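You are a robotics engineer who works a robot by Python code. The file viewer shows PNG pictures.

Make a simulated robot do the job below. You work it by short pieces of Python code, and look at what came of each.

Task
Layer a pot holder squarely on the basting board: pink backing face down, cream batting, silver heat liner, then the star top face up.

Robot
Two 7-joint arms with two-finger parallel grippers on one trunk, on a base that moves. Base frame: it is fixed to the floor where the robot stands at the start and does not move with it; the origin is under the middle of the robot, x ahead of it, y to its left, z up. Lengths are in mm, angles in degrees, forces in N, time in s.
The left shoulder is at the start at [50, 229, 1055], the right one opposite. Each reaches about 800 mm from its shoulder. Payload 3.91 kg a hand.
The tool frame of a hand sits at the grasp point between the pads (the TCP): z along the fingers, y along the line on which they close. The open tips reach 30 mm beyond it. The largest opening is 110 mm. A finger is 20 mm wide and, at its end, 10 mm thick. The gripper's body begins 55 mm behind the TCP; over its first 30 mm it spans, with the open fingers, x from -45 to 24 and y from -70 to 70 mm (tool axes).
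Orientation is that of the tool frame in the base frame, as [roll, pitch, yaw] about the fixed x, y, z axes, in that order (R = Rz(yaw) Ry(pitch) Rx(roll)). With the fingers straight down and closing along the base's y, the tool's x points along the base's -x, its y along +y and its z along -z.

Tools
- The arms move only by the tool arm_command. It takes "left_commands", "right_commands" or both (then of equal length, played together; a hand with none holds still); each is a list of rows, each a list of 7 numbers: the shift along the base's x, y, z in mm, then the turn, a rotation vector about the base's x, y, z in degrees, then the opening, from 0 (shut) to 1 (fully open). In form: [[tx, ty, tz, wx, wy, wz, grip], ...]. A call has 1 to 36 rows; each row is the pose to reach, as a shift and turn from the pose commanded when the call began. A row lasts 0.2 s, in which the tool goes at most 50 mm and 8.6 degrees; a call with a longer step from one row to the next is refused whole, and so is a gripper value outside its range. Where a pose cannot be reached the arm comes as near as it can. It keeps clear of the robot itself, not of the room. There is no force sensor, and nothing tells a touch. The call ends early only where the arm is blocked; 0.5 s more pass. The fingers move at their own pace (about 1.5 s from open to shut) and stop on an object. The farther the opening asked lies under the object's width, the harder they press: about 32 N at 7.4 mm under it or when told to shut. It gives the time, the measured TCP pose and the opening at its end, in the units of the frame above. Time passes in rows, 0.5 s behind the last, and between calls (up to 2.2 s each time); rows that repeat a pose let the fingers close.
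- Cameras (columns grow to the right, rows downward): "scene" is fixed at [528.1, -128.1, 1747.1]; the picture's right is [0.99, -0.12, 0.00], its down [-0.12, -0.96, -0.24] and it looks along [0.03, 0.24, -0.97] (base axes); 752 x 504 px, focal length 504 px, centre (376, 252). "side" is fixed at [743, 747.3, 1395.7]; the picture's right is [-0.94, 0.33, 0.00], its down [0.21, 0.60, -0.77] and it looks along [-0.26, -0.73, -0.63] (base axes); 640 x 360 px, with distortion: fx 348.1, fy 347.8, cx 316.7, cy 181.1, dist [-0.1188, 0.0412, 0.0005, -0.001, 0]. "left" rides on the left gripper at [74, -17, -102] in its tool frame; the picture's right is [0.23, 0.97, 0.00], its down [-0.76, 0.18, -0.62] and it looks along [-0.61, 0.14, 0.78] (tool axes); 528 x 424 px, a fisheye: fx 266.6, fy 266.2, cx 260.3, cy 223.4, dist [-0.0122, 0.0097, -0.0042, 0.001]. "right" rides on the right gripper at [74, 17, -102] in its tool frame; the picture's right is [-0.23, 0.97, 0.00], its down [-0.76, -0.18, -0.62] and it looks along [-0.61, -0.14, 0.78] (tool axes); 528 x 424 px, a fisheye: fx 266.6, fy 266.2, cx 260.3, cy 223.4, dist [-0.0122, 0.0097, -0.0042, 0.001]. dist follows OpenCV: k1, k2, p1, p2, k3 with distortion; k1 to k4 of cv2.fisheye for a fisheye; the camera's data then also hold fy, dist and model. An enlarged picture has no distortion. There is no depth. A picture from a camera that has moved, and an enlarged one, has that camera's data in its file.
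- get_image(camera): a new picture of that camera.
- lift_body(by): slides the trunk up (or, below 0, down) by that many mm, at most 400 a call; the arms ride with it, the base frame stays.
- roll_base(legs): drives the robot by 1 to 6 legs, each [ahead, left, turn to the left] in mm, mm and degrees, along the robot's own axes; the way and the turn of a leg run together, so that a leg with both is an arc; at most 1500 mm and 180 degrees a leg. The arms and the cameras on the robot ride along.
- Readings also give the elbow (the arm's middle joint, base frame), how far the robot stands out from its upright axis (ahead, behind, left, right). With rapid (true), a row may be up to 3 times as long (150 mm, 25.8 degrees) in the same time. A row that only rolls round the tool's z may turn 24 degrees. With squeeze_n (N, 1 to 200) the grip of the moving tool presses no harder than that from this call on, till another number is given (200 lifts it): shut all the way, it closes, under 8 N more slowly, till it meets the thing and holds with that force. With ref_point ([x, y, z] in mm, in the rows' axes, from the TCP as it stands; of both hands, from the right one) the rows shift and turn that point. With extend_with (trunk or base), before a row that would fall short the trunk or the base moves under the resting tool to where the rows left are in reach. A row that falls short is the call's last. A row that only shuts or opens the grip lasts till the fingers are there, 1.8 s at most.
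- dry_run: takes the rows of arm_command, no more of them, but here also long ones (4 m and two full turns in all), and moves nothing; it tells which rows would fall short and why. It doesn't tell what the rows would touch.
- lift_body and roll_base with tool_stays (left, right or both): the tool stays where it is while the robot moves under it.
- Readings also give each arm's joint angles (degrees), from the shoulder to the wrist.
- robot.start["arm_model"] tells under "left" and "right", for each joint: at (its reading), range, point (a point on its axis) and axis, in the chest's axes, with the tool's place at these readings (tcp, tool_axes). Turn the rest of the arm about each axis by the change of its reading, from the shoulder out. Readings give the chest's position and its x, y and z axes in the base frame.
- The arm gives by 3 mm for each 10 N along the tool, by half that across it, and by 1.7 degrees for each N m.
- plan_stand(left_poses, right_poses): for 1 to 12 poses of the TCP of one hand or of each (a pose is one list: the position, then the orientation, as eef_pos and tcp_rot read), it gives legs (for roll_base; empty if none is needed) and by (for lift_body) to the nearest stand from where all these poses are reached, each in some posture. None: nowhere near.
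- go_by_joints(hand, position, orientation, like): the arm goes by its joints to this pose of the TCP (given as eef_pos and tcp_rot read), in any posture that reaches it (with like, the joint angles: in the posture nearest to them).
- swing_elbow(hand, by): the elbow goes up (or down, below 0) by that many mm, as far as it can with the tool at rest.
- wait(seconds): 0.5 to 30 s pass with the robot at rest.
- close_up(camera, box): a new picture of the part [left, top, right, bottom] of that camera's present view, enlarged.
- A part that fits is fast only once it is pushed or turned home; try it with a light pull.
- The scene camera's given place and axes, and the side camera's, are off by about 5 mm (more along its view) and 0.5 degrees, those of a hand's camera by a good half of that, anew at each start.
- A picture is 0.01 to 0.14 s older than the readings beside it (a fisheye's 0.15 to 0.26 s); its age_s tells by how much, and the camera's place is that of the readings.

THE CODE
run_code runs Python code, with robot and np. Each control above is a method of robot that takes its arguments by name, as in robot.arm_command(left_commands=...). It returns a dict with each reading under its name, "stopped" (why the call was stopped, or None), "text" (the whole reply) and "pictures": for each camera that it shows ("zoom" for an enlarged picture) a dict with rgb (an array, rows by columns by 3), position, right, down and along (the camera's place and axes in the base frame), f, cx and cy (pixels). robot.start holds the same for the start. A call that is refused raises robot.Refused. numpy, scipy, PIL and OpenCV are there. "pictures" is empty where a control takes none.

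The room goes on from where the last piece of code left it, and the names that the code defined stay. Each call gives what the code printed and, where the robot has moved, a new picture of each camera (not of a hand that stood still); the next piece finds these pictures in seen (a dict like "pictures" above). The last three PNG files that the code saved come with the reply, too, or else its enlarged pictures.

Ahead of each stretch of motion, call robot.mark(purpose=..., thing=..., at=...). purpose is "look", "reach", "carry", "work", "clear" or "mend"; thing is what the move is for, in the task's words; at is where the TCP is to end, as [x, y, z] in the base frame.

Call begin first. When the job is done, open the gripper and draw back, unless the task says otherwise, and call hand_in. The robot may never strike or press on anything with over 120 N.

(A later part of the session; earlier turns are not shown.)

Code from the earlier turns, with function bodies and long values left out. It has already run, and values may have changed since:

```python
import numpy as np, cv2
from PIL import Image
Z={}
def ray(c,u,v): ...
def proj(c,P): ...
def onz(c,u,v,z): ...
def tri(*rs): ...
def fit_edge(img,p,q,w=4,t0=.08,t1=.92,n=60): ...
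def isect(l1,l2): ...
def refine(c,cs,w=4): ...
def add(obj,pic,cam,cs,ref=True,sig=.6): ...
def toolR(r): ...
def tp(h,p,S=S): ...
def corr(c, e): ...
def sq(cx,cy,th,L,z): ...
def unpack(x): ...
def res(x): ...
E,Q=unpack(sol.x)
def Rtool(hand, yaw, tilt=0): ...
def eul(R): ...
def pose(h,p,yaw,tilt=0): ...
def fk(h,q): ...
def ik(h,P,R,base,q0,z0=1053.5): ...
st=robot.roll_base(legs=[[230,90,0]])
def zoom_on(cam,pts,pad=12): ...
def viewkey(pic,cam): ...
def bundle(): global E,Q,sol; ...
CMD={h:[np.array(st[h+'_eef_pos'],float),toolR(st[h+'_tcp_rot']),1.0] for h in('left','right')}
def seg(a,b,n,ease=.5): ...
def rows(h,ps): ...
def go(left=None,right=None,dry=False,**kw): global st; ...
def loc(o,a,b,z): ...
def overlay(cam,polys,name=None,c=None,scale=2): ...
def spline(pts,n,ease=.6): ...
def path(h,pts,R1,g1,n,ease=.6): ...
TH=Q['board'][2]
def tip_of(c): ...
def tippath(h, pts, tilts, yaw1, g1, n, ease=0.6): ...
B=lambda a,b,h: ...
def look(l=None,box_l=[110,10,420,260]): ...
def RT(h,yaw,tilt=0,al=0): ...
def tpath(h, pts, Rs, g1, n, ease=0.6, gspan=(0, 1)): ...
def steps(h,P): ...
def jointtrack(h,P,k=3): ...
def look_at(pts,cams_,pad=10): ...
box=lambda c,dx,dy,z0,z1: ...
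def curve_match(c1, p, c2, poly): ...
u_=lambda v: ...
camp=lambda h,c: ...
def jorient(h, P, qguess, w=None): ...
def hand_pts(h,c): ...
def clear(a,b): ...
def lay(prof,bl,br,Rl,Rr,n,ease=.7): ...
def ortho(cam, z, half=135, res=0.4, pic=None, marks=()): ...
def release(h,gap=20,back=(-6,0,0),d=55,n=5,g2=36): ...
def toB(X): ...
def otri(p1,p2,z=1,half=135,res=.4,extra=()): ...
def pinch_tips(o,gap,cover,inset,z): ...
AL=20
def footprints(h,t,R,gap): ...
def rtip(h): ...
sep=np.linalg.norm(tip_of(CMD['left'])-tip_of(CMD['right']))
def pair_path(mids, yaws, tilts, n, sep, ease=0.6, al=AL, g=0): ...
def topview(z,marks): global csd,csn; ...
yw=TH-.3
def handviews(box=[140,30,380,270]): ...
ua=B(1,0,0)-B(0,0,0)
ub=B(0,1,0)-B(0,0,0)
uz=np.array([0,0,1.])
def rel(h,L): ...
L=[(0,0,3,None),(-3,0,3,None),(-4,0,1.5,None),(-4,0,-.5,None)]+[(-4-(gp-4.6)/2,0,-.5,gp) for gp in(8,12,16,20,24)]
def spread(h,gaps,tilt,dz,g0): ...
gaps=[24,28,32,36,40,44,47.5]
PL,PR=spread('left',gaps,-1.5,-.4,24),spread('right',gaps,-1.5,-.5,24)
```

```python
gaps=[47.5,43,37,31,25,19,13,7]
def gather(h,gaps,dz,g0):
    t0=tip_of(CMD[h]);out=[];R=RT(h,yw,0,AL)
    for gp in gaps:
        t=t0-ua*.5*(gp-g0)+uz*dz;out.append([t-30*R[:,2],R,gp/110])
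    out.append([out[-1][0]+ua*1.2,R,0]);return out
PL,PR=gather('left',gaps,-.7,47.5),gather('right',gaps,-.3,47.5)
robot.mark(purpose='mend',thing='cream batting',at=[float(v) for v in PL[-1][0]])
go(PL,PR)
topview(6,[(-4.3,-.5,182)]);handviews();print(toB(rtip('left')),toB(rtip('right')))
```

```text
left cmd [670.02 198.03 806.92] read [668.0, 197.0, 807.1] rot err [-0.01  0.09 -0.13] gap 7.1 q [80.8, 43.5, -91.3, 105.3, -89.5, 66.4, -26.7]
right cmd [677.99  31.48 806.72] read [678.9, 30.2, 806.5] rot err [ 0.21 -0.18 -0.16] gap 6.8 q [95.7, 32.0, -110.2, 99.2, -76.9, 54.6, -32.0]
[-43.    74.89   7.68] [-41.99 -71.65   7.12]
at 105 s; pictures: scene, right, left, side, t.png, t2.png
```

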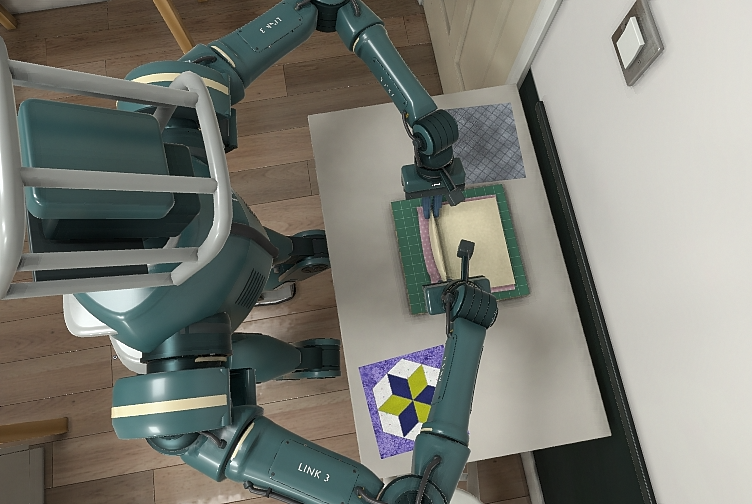

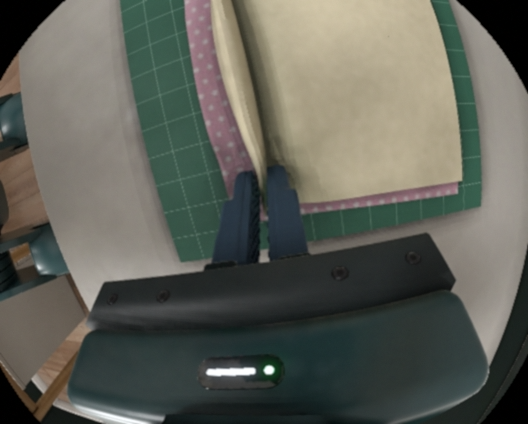

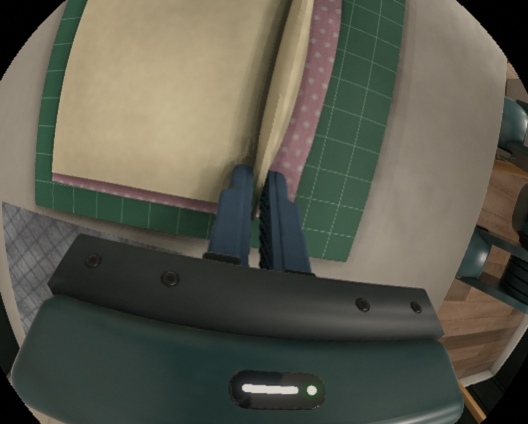

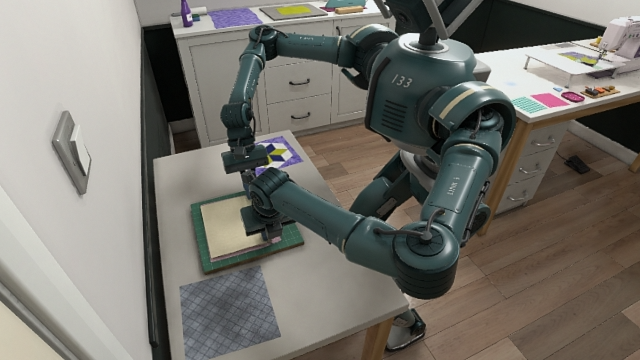

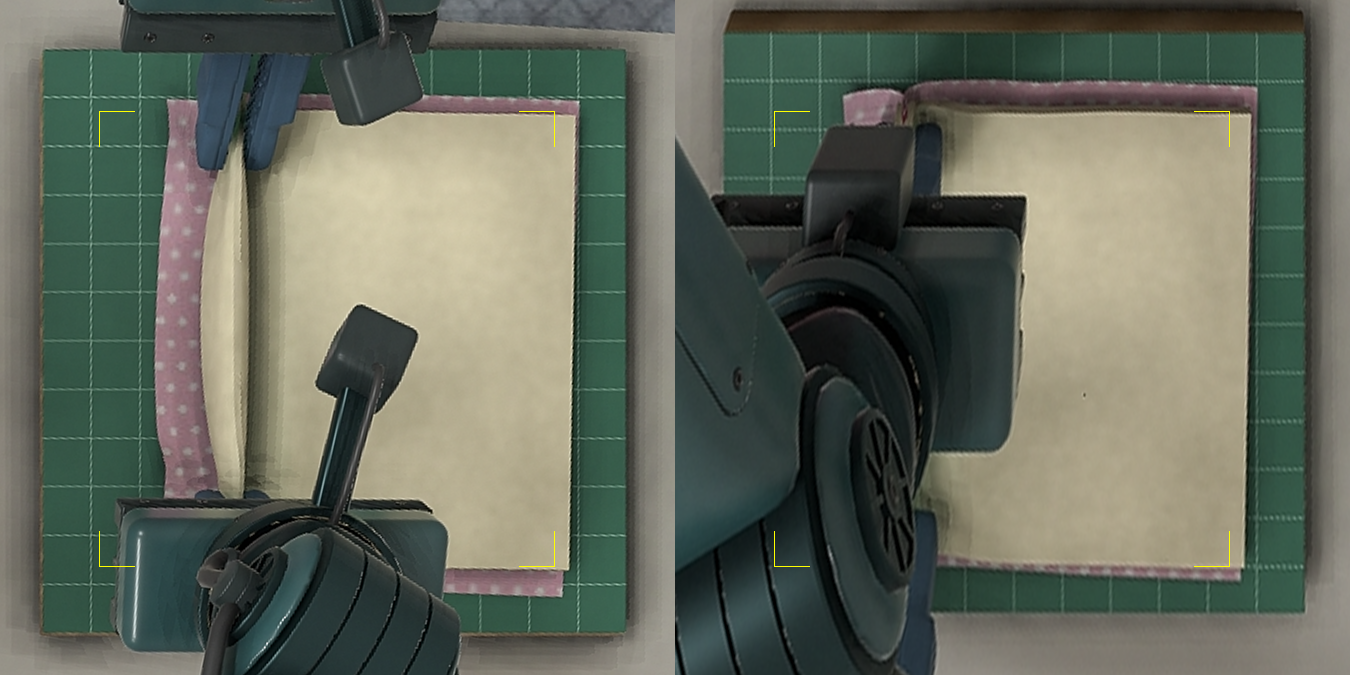

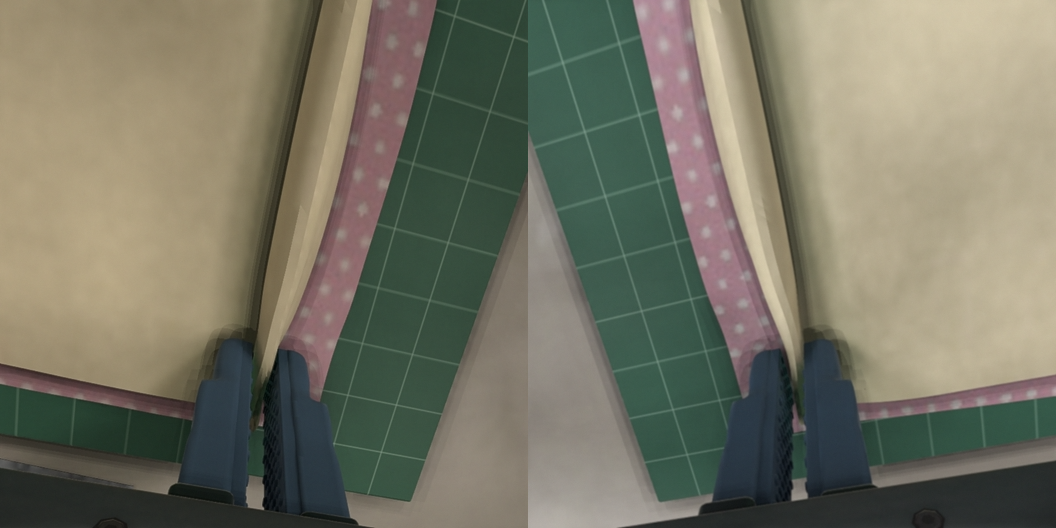

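```python
def spread2(h,gaps,g0,extra=(0,0,0),tilt=0,k=.5):
    t0=tip_of(CMD[h]);out=[];R=RT(h,yw,tilt,AL);n=len(gaps)
    for i,gp in enumerate(gaps):
        t=t0-ua*k*(gp-g0)+(extra[0]*ua+extra[1]*ub)*(i+1)/n+extra[2]*uz
        out.append([t-30*R[:,2],R,gp/110])
    return out
gaps=[7,11,16,21,26,31,36,41]
PL,PR=spread2('left',gaps,7,(-2,1,0)),spread2('right',gaps,7,(0,1,0))
robot.mark(purpose='mend',thing='pink backing',at=[float(v) for v in PL[-1][0]])
go(PL,PR)
topview(6,[(-4.3,-.5,182)]);handviews();print(toB(rtip('left')),toB(rtip('right')))
Z['zside']=robot.close_up(camera='side',box=[230,205,310,265])['pictures']['zoom'];Image.fromarray(Z['zside']['rgb']).save('t3.png')
```

```text
left cmd [651.   197.87 806.92] read [651.0, 198.5, 807.1] rot err [ 0.02 -0.28 -0.09] gap 40.8 q [80.7, 45.4, -91.6, 110.0, -91.3, 65.9, -23.7]
right cmd [660.96  31.44 806.72] read [662.3, 31.3, 806.8] rot err [ 0.31 -0.17 -0.06] gap 41.9 q [97.2, 32.8, -112.0, 103.2, -77.9, 52.8, -29.1]
[-59.68  77.42   7.68] [-58.51 -69.49   7.44]
at 107 s; pictures: scene, right, left, side, t.png, t2.png, t3.png
```

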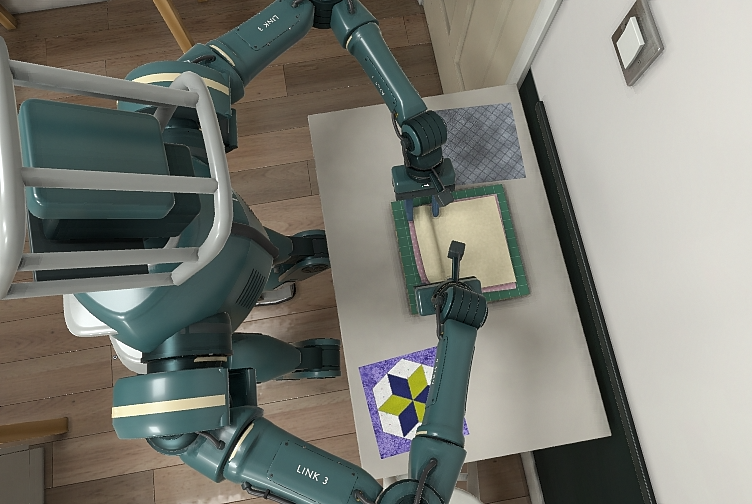

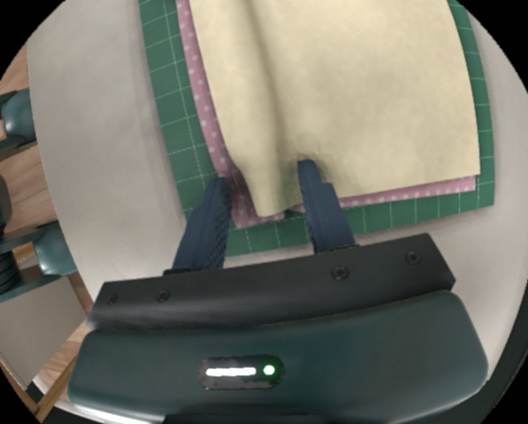

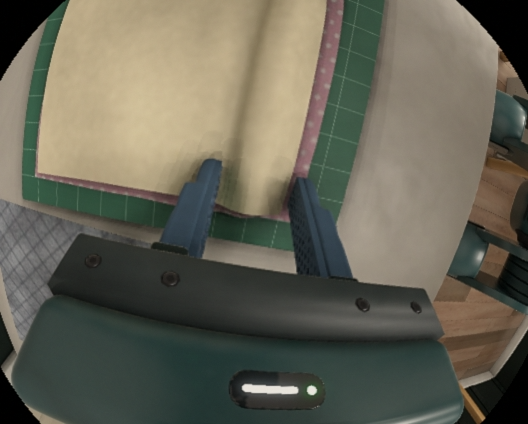

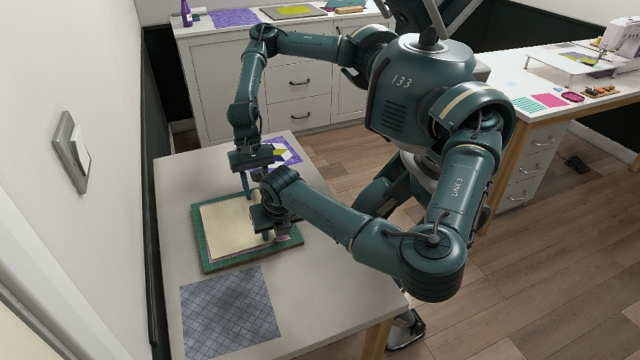

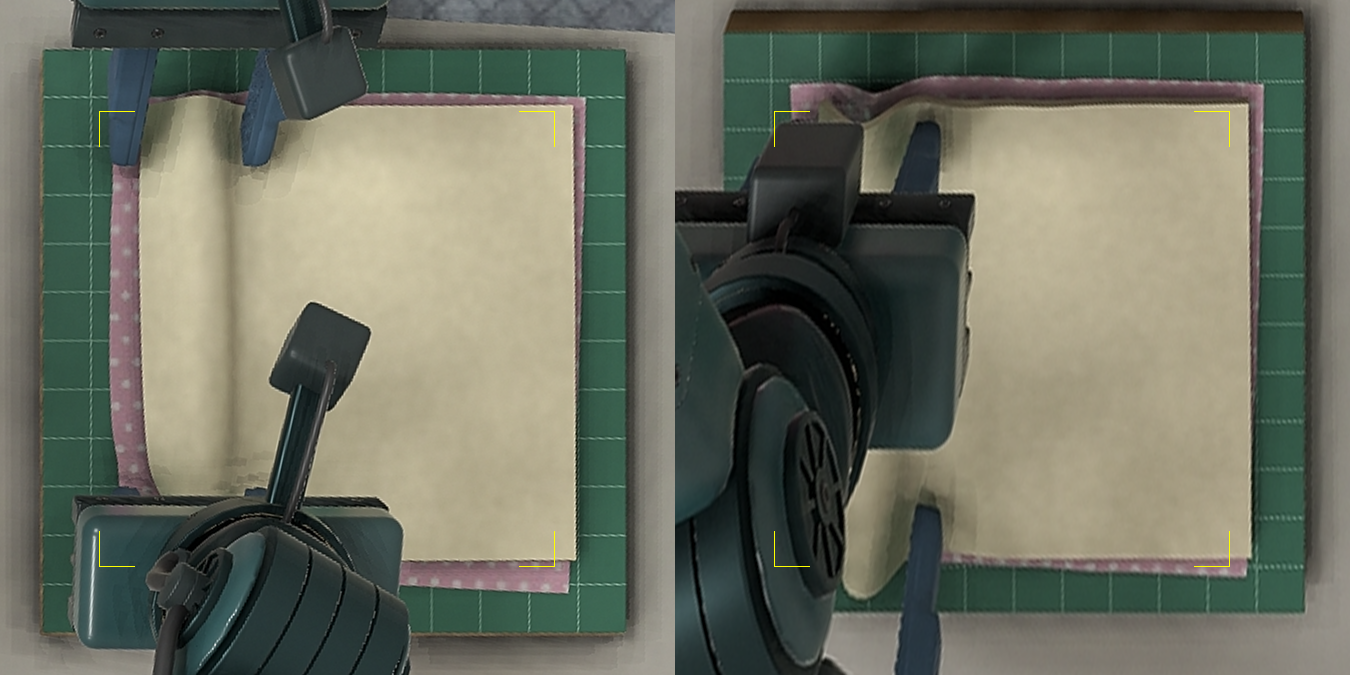

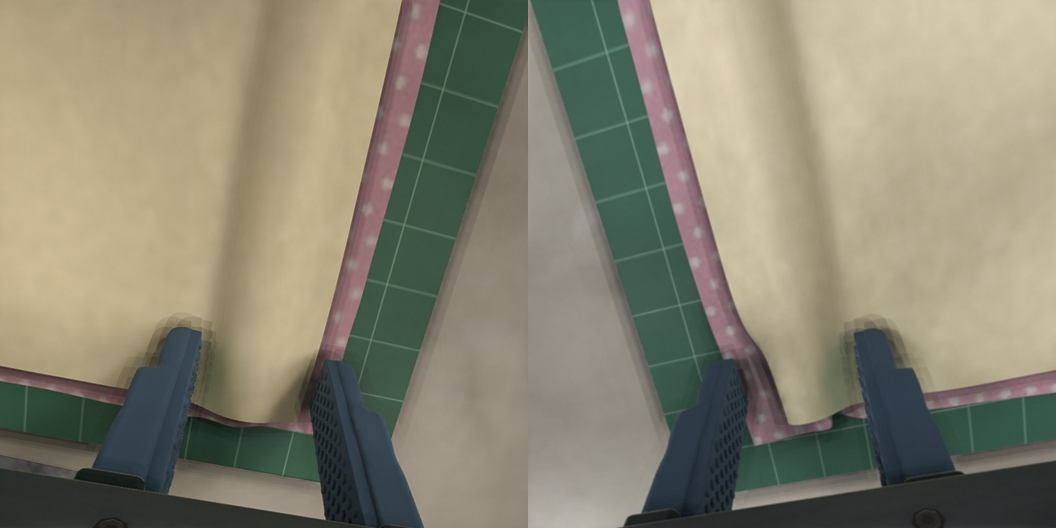

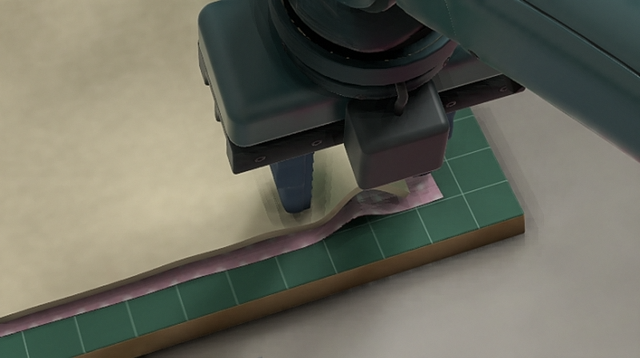

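```python
def fing(h,an,hn,af,hf,b,al=AL):
    # near and far finger: a and height of the tip's lowest edge; b of the tips' middle
    t=np.degrees(np.arctan2(hf-hn,af-an));R=RT(h,yw,t,al);gp=np.hypot(af-an,hf-hn)-10
    return [B((an+af)/2,b,(hn+hf)/2+10*np.sin(np.radians(al)))-30*R[:,2],R,gp/110]
def fstate(h):
    t=toB(tip_of(CMD[h]));v=CMD[h][1][:,1]*(-1 if h=='left' else 1);d=CMD[h][2]*55+5;hz=t[2]-10*abs(CMD[h][1][2,0])
    return np.array([t[0]-d,hz-d*v[2],t[0]+d,hz+d*v[2],t[1]])
sl,sr=fstate('left'),fstate('right');print(sl,sr)
def fseq(h,s,ds): return [fing(h,*(s+np.array(d))) for d in ds]
PL=fseq('left',sl,[(0,-2,0,0,0),(0,-3.4,0,0,0),(0,-3.4,0,0,0),(-4,-3.4,0,0,0),(-8.5,-3.4,0,0,0)])
PR=fseq('right',sr,[(0,-2,0,0,0),(0,-3.4,0,0,0),(0,-3.4,0,0,0),(-4,-3.4,0,0,0),(-8,-3.4,0,0,0),(-12,-3.4,0,0,0),(-16,-3.4,0,0,0)])
robot.mark(purpose='mend',thing='pink backing',at=[float(v) for v in PL[-1][0]])
go(PL,PR)
topview(6,[(-4.3,-.5,182)]);handviews();print(toB(rtip('left')),toB(rtip('right')))
Z['zside']=robot.close_up(camera='side',box=[205,180,315,270])['pictures']['zoom'];Image.fromarray(Z['zside']['rgb']).save('t3.png')
```

```text
[-85.34   4.08 -34.34   4.08  76.79] [-85.44   3.88 -34.44   3.88 -69.41]
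left cmd [645.15 197.52 805.17] read [646.1, 198.4, 806.8] rot err [-0.13 -0.12  0.14] gap 48.9 q [80.4, 46.7, -92.0, 113.4, -95.7, 64.3, -21.0]
right cmd [651.55  30.87 804.98] read [652.4, 30.8, 806.3] rot err [ 0.23  0.01 -0.36] gap 56.6 q [98.2, 34.0, -113.3, 107.5, -83.1, 50.4, -24.4]
[-63.01  77.55   7.46] [-67.03 -69.43   6.96]
at 109 s; pictures: scene, right, left, side, t.png, t2.png, t3.png
```

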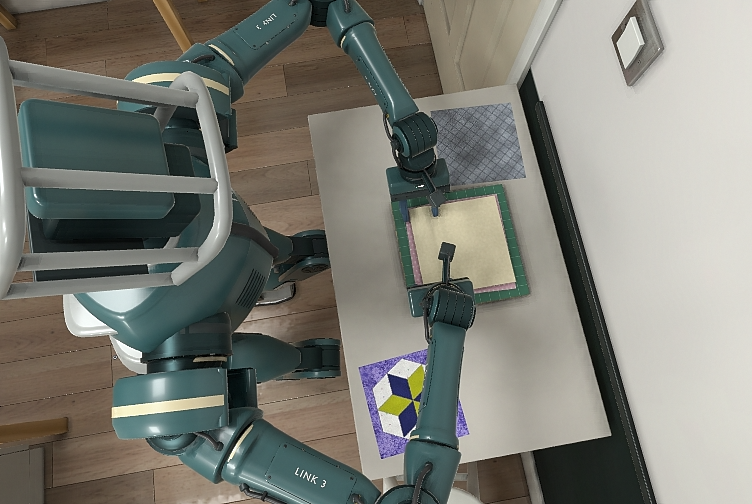

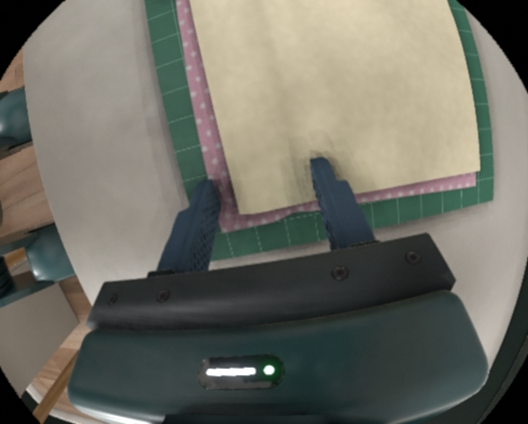

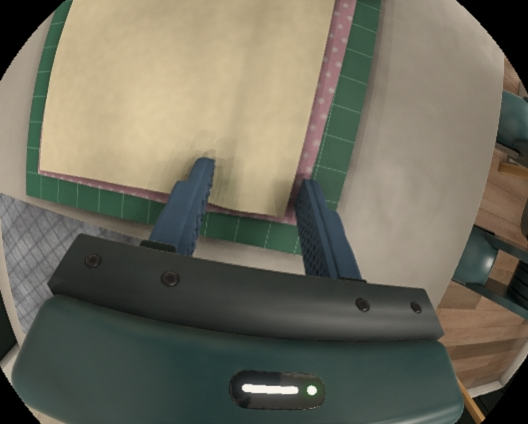

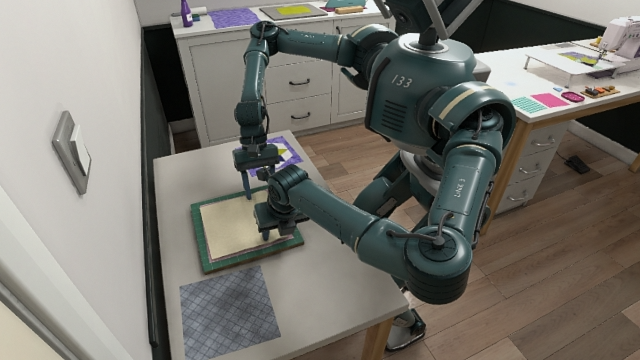

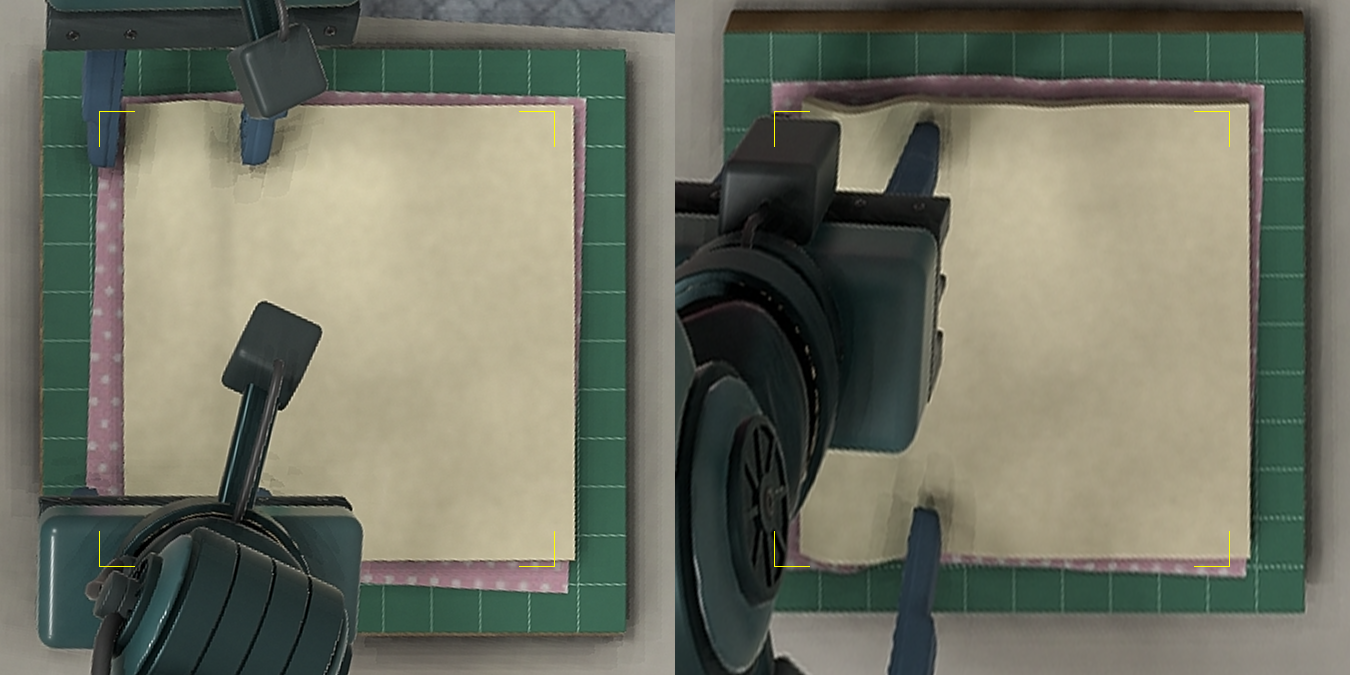

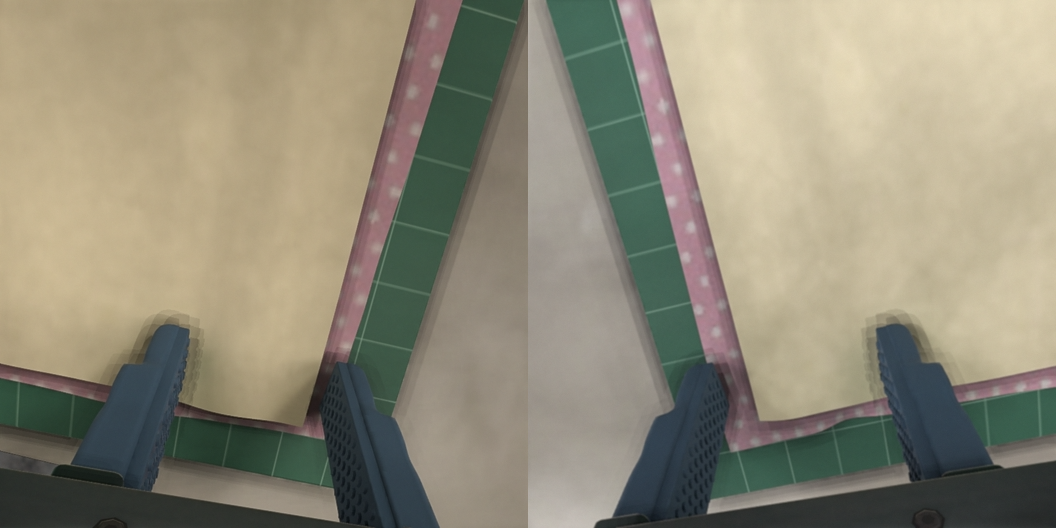

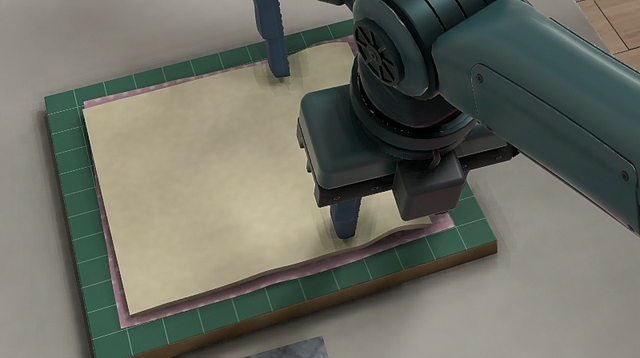

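```python
ys=Q['silver'][2]
tl,tr=pinch_tips('silver',40,8,18,764+14)
l0,r0=tip_of(CMD['left']),tip_of(CMD['right'])
PL=tpath('left',[l0+[0,0,12],l0+[4,14,40],(l0+tl)/2+[0,0,55],tl+[-2,-10,24],tl],RT('left',ys,0,AL),40/110,15,.75,(.3,1))
PR=tpath('right',[r0+[0,0,12],r0+[4,14,40],(r0+tr)/2+[0,0,55],tr+[-2,-10,24],tr],RT('right',ys,0,AL),40/110,15,.75,(.3,1))
steps('left',PL);steps('right',PR);print(np.round([clear(a,b) for a,b in zip(PL,PR)]));print([tuple(np.round(toB(tip_of(c)),1)) for c in PL[:4]])
jointtrack('right',PR,7)
sv=dict(CMD);CMD['left']=PL[-1];CMD['right']=PR[-1]
A_=tpath('left',[tl+[0,0,-16],tl+[45,-10,160]],RT('left',ys,10,AL),40/110,6);B_=tpath('right',[tr+[0,0,-16],tr+[45,-10,160]],RT('right',ys,10,AL),40/110,6);CMD.update(sv)
go(PL+A_,PR+B_,dry=True)
```

```text
left max step 30.7 0.4
right max step 30.9 0.4
[49. 49. 49. 49. 49. 48. 48. 47. 47. 46. 46. 46. 45. 45. 45.]
[(np.float64(-64.2), np.float64(76.5), np.float64(13.4)), (np.float64(-63.5), np.float64(78.5), np.float64(25.8)), (np.float64(-60.8), np.float64(86.4), np.float64(40.8)), (np.float64(-55.5), np.float64(100.0), np.float64(53.9))]
0 [652.  31. 813.] [  99.   34. -113.  108.  -82.   51.  -25.] 0.0 [ 540. -298. 1088.]
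7 [695. 153. 860.] [  99.   11. -106.   85.  -73.   58.  -24.] 0.0 [ 578. -183. 1099.]
14 [732. 258. 806.] [  89.  -13. -105.   49.  -70.   61.  -34.] 0.0 [ 572.  -54. 1042.]
every row is in reach
at 109 s; pictures: scene, side
```

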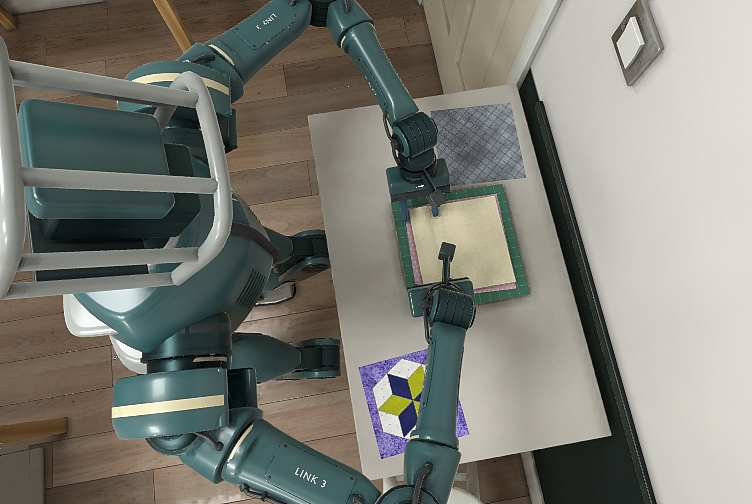

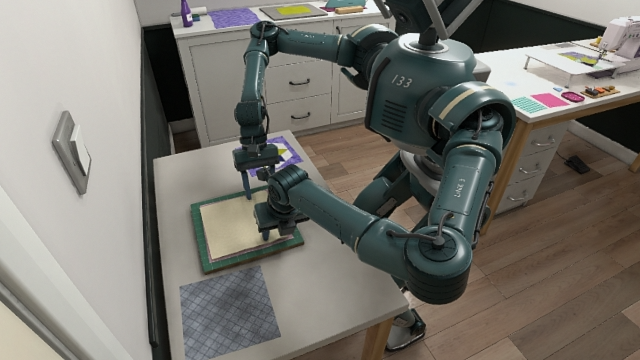

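```python
robot.mark(purpose='reach',thing='silver heat liner',at=[float(v) for v in PL[-1][0]])
go(PL,PR)
ims=[]
for h,t in(('left',tl),('right',tr)):
    c=robot.close_up(camera=h,box=[160,70,360,270])['pictures']['zoom']
    ims.append(overlay(h,[sq(*Q['silver'])]+footprints(h,t-[0,0,14],CMD[h][1],40),c=c,scale=1))
Image.fromarray(np.hstack(ims)).save('t2.png')
topview(6,[(4,1.5,178)])
```

```text
left cmd [731.12 420.38 806.19] read [731.1, 421.2, 805.1] rot err [-0.   -0.    0.11] gap 39.6 q [79.4, 59.5, -86.9, 80.8, -75.4, 76.1, -71.5]
right cmd [732.23 257.58 806.19] read [734.0, 256.1, 806.6] rot err [ 0.3   0.1  -0.06] gap 40.3 q [88.9, -11.7, -104.4, 50.1, -70.4, 61.1, -33.1]
at 113 s; pictures: scene, right, left, side, t2.png, t.png
```

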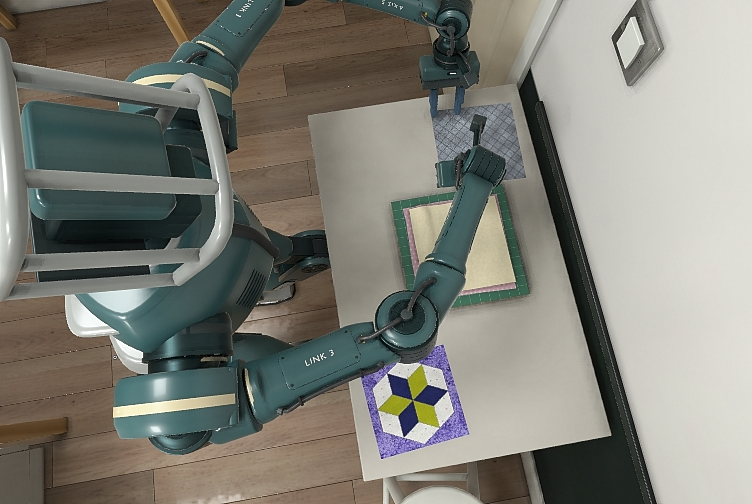

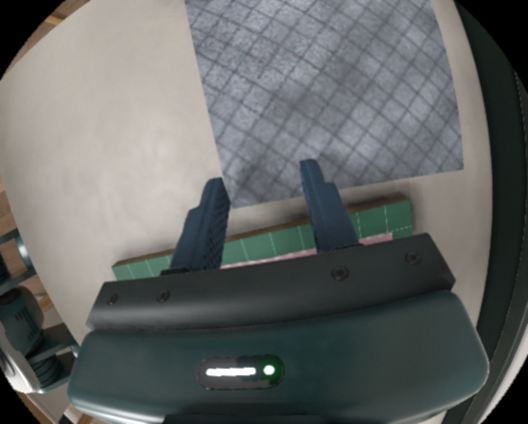

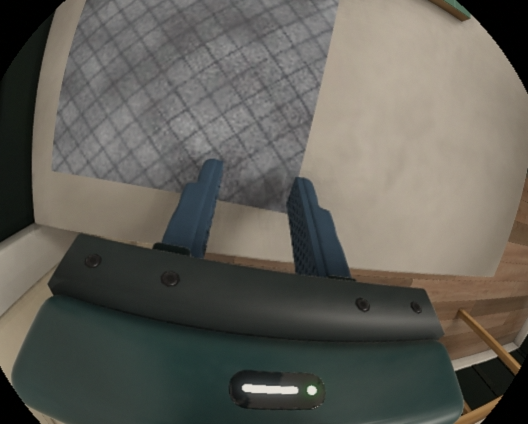

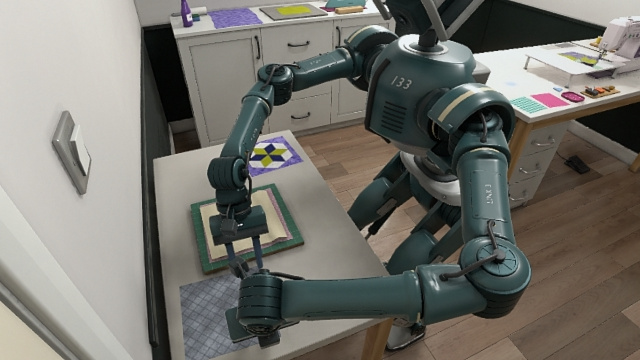

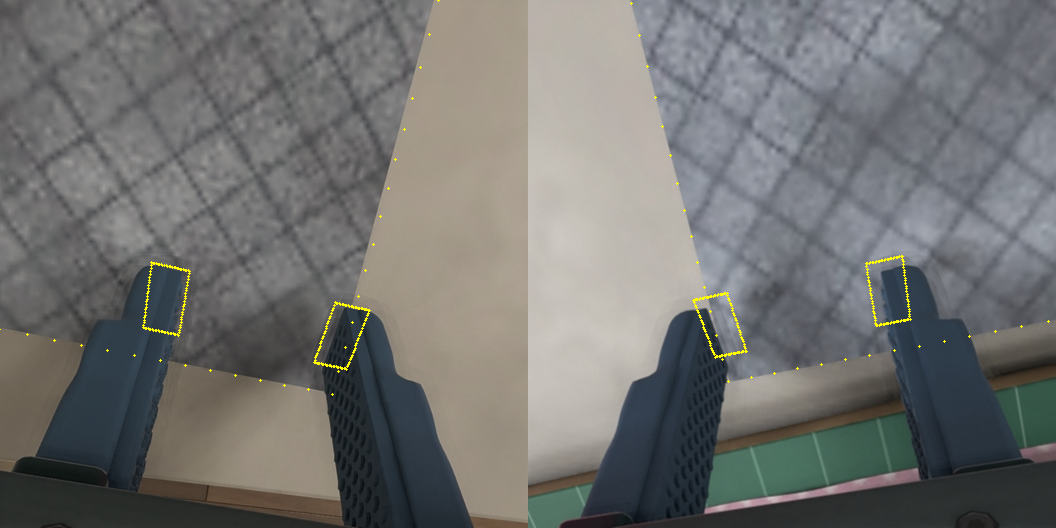

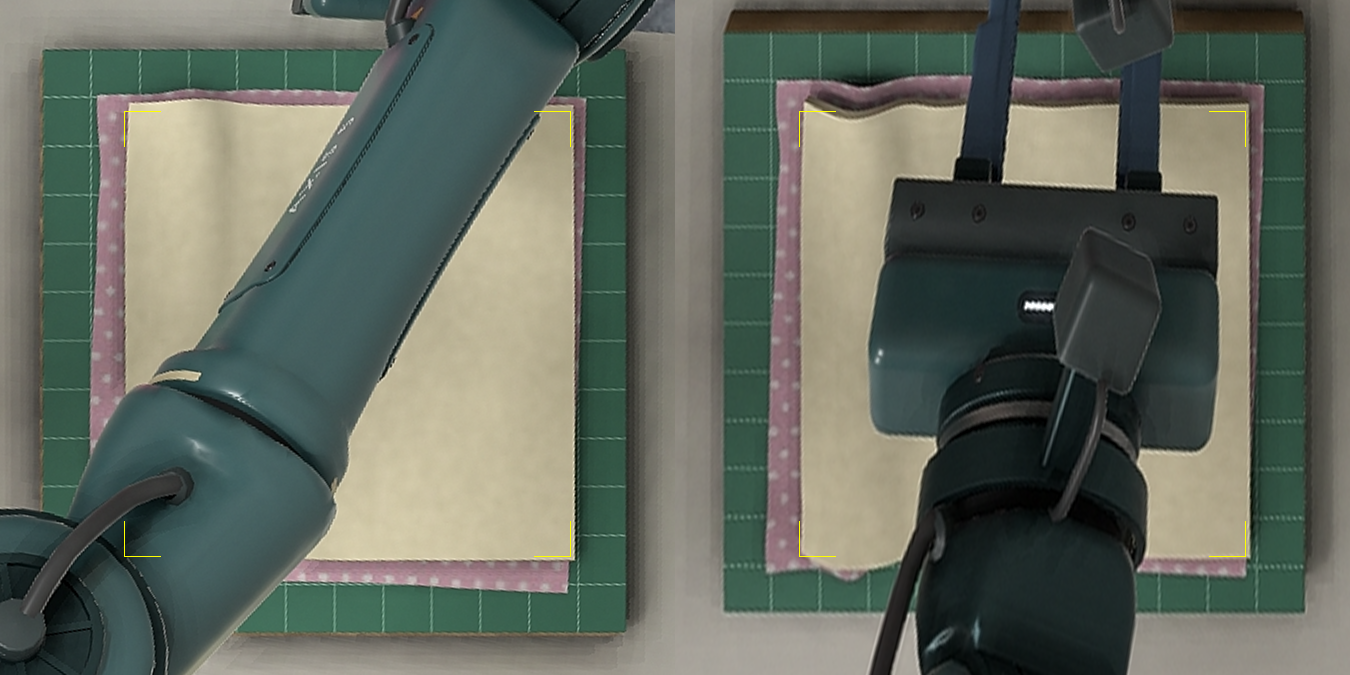

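```python
PL=tpath('left',[tl+[.8,-.5,-15.7]],CMD['left'][1],40/110,3,1);PR=tpath('right',[tr+[-.8,.7,-16]],CMD['right'][1],40/110,3,1)
robot.mark(purpose='reach',thing='silver heat liner',at=[float(v) for v in PL[-1][0]])
go(PL,PR)
dz=[st[h+'_eef_pos'][2]-CMD[h][0][2] for h in('left','right')];print('press',dz)
if min(dz)>.4:
    go([[CMD['left'][0],CMD['left'][1],0]],[[CMD['right'][0],CMD['right'][1],0]])
handviews([160,70,360,270])
```

```text
left cmd [731.92 419.88 790.49] read [733.1, 419.9, 792.2] rot err [ 0.1  -0.19  0.08] gap 39.6 q [78.0, 58.9, -87.1, 79.9, -75.7, 74.7, -72.3]
right cmd [731.43 258.28 790.19] read [732.4, 258.7, 792.8] rot err [ 0.3   0.1  -0.16] gap 40.6 q [87.3, -12.4, -105.0, 48.8, -71.0, 60.1, -33.7]
press [np.float64(1.7092213764228745), np.float64(2.609221376422738)]
left cmd [731.92 419.88 790.49] read [733.3, 419.5, 793.2] rot err [ 0.   -0.38  0.04] gap 7.5 q [77.9, 58.8, -87.1, 79.9, -75.7, 74.6, -72.4]
right cmd [731.43 258.28 790.19] read [732.0, 258.9, 792.8] rot err [ 0.2  -0.28 -0.2 ] gap 6.9 q [87.5, -12.3, -105.2, 49.3, -71.3, 59.8, -33.1]
at 115 s; pictures: scene, right, left, side, t2.png
```

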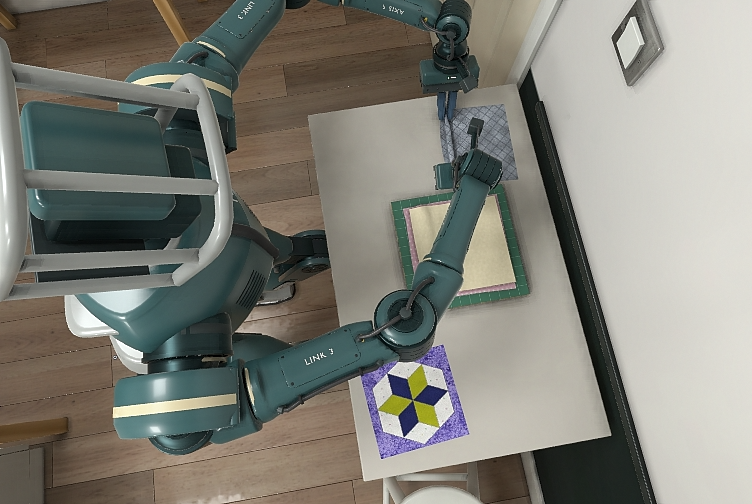

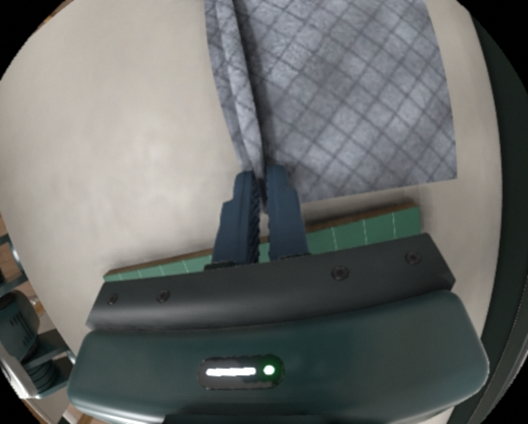

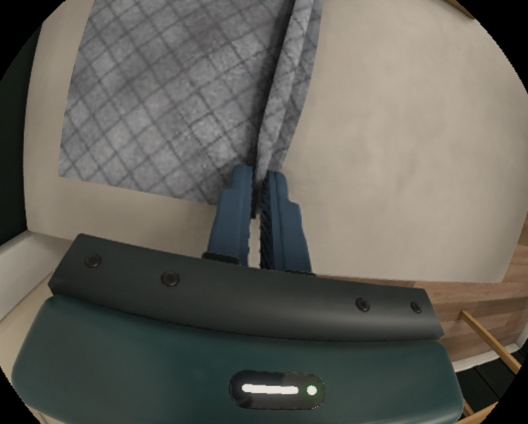

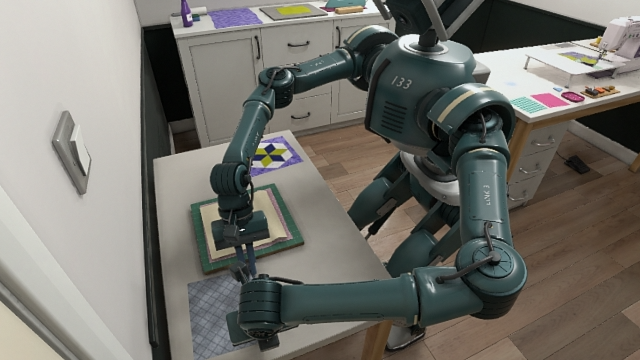

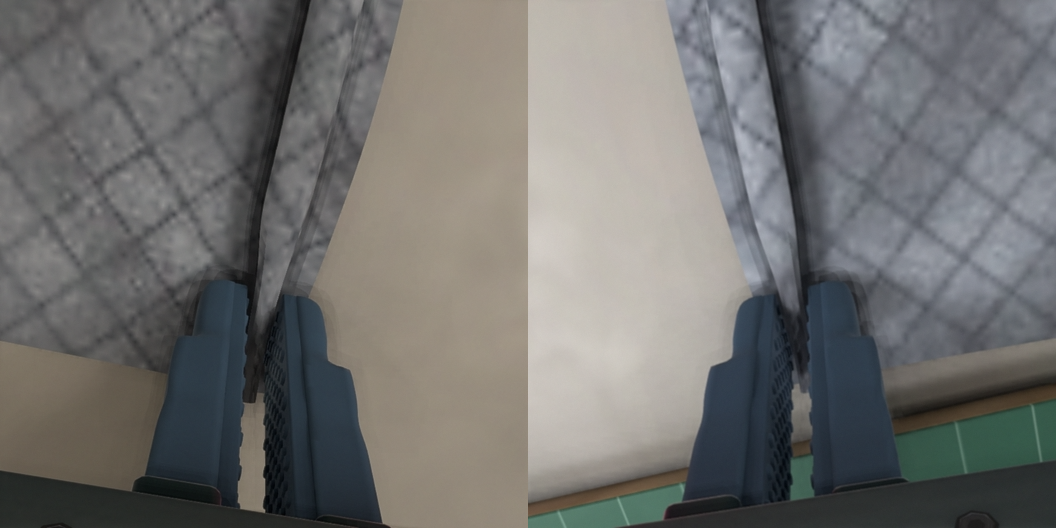

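```python
cl,cr=corr(seen['left'],E['left']),corr(seen['right'],E['right'])
fl=onz(cl,59,176,760);fr=onz(cr,457,178,760);print(fl-rtip('left'),fr-rtip('right'))
sep=np.linalg.norm(tip_of(CMD['left'])-tip_of(CMD['right']));print('sep',sep)
m0=(tip_of(CMD['left'])+tip_of(CMD['right']))/2
yw=TH
PL,PR=pair_path([m0+[10,0,60],m0+[34,-8,135],np.array([782,270,942.]),B(82,70,176),B(88,1.5,162)],[ys,ys,1.5,yw,yw],[0,0,4,8,10,10],19,sep,.8)
steps('left',PL);steps('right',PR)
robot.mark(purpose='carry',thing='silver heat liner',at=[float(v) for v in PL[-1][0]])
go(PL,PR)
```

```text
[133.54  19.25  -5.01] [134.75 -18.75  -4.65]
sep 141.08434265635063
left max step 28.0 1.5
right max step 28.2 1.5
left cmd [793.92 201.84 960.99] read [793.5, 200.3, 959.1] rot err [-0.52 -0.07 -0.25] gap 7.4 q [95.6, 32.9, -84.2, 80.0, -81.5, 77.4, -40.9]
right cmd [803.77  40.53 960.99] read [804.6, 40.3, 960.1] rot err [ 0.11  0.04 -0.1 ] gap 6.9 q [103.7, 21.7, -97.9, 70.2, -69.1, 70.8, -48.6]
at 119 s; pictures: scene, right, left, side
```

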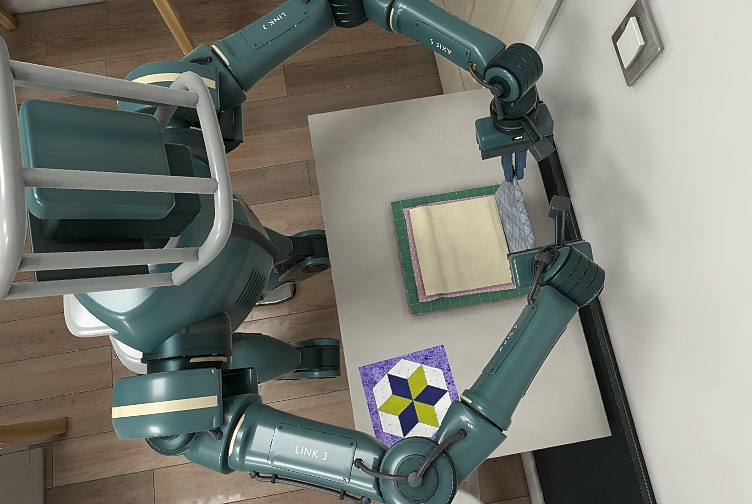

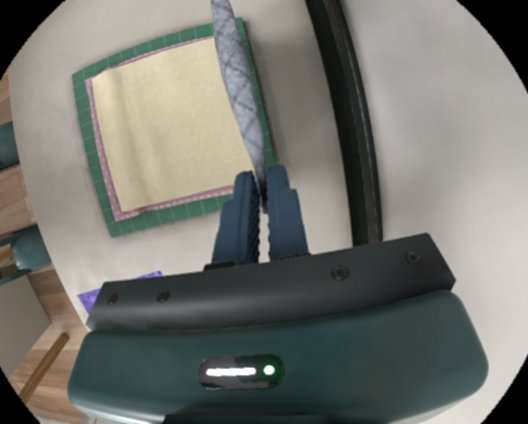

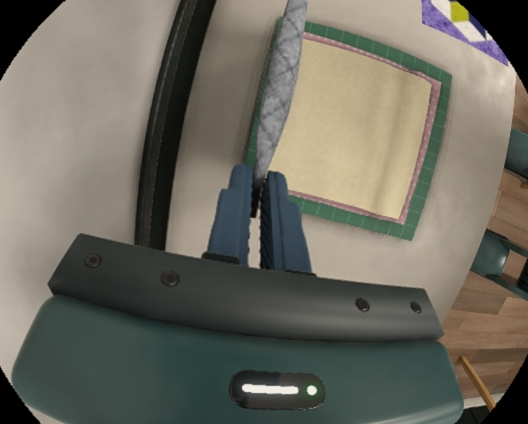

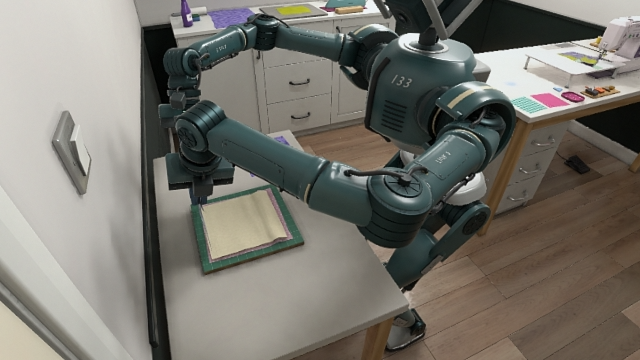

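```python
topview(25,[(4,1.5,178)])
Z['zside']=robot.close_up(camera='side',box=[175,180,275,275])['pictures']['zoom']
Image.fromarray(Z['zside']['rgb']).save('t3.png');handviews([140,0,400,260]);print(toB(rtip('left')),toB(rtip('right')))
```

```text
[ 87.46  70.26 160.21] [ 88.82 -69.28 161.13]
at 119 s; pictures: t.png, t3.png, t2.png
```

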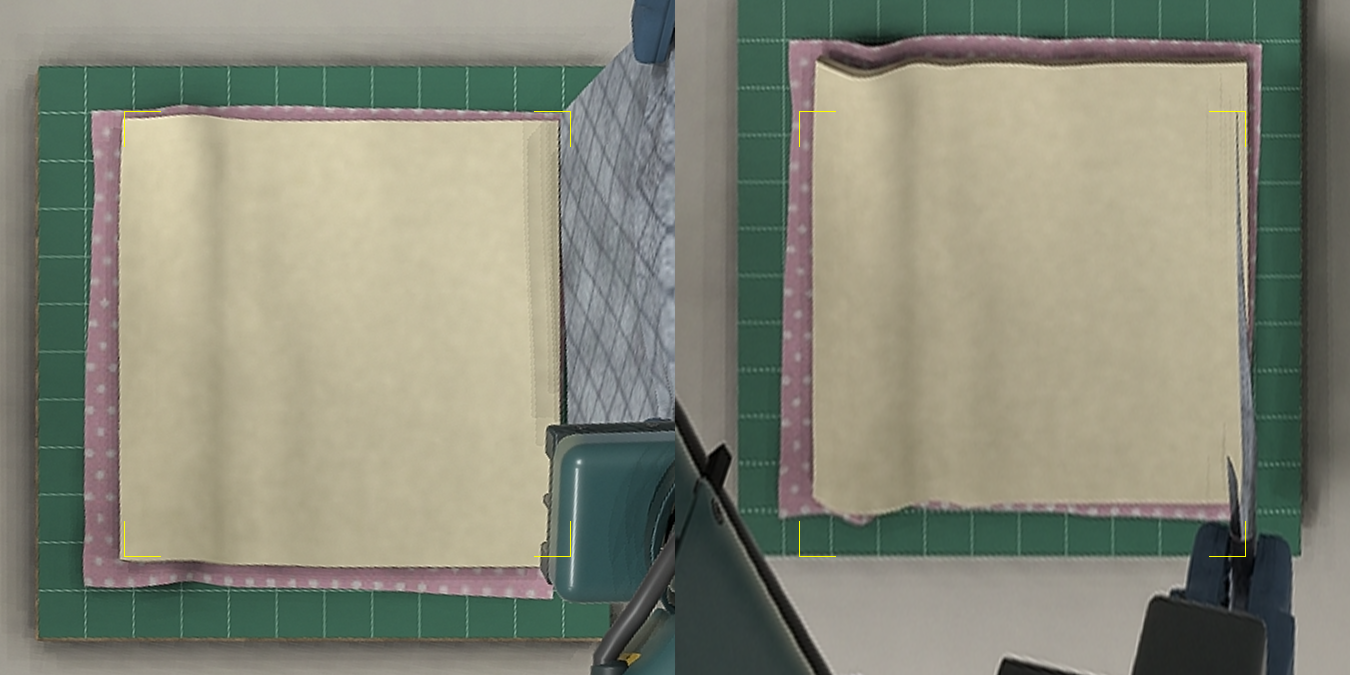

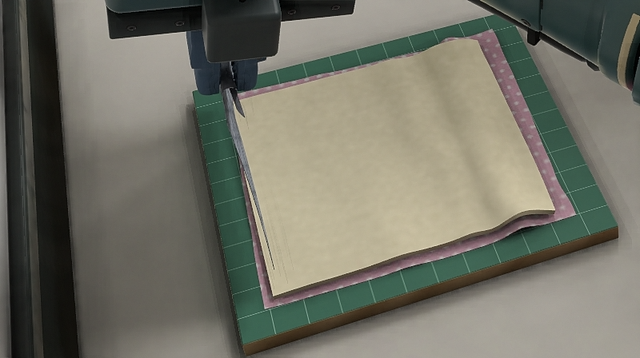

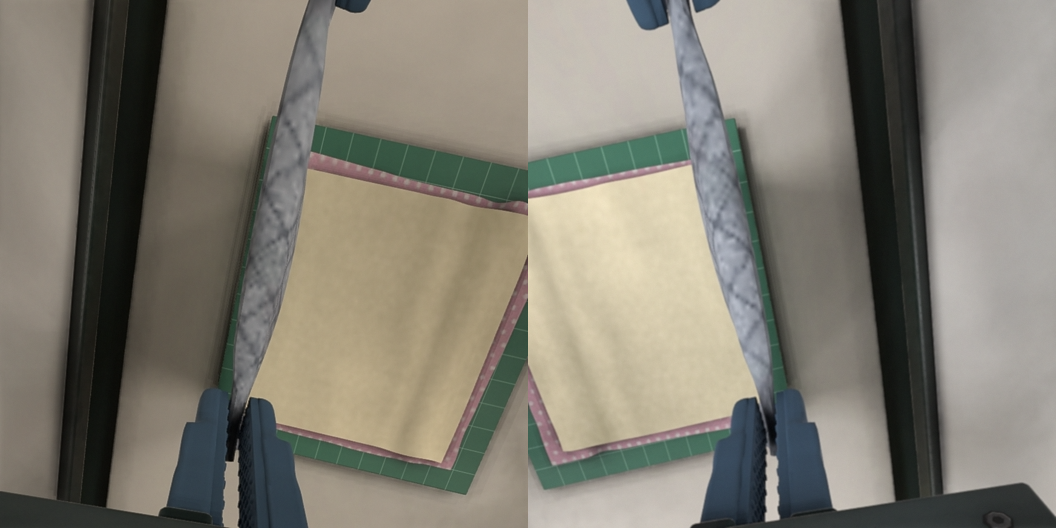

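```python
prof=[(87.5,141.5),(81,137),(69,130),(51.5,118.5),(32,102.5),(15.5,86.5),(-5.5,63.5)]
PL,PR=pair_path([B(a,2.3,h) for a,h in prof],[yw]*7,[10,10,10,10,9,8,6,3],12,sep,.8)
robot.mark(purpose='carry',thing='silver heat liner',at=[float(v) for v in PL[-1][0]])
go(PL,PR)
topview(6.5,[(3.5,1.5,178)]);print(toB(rtip('left')),toB(rtip('right')))
```

```text
left cmd [703.96 197.14 862.88] read [703.7, 197.2, 860.9] rot err [-0.03 -0.01  0.1 ] gap 7.5 q [87.3, 41.4, -89.4, 100.7, -85.4, 70.1, -28.9]
right cmd [713.81  35.84 862.88] read [712.6, 34.7, 863.7] rot err [ 0.04 -0.1  -0.22] gap 6.9 q [98.7, 30.6, -104.6, 93.8, -74.2, 61.2, -35.3]
[-5.73 72.9  61.53] [ -6.69 -69.3   64.33]
at 122 s; pictures: scene, right, left, side, t.png
```

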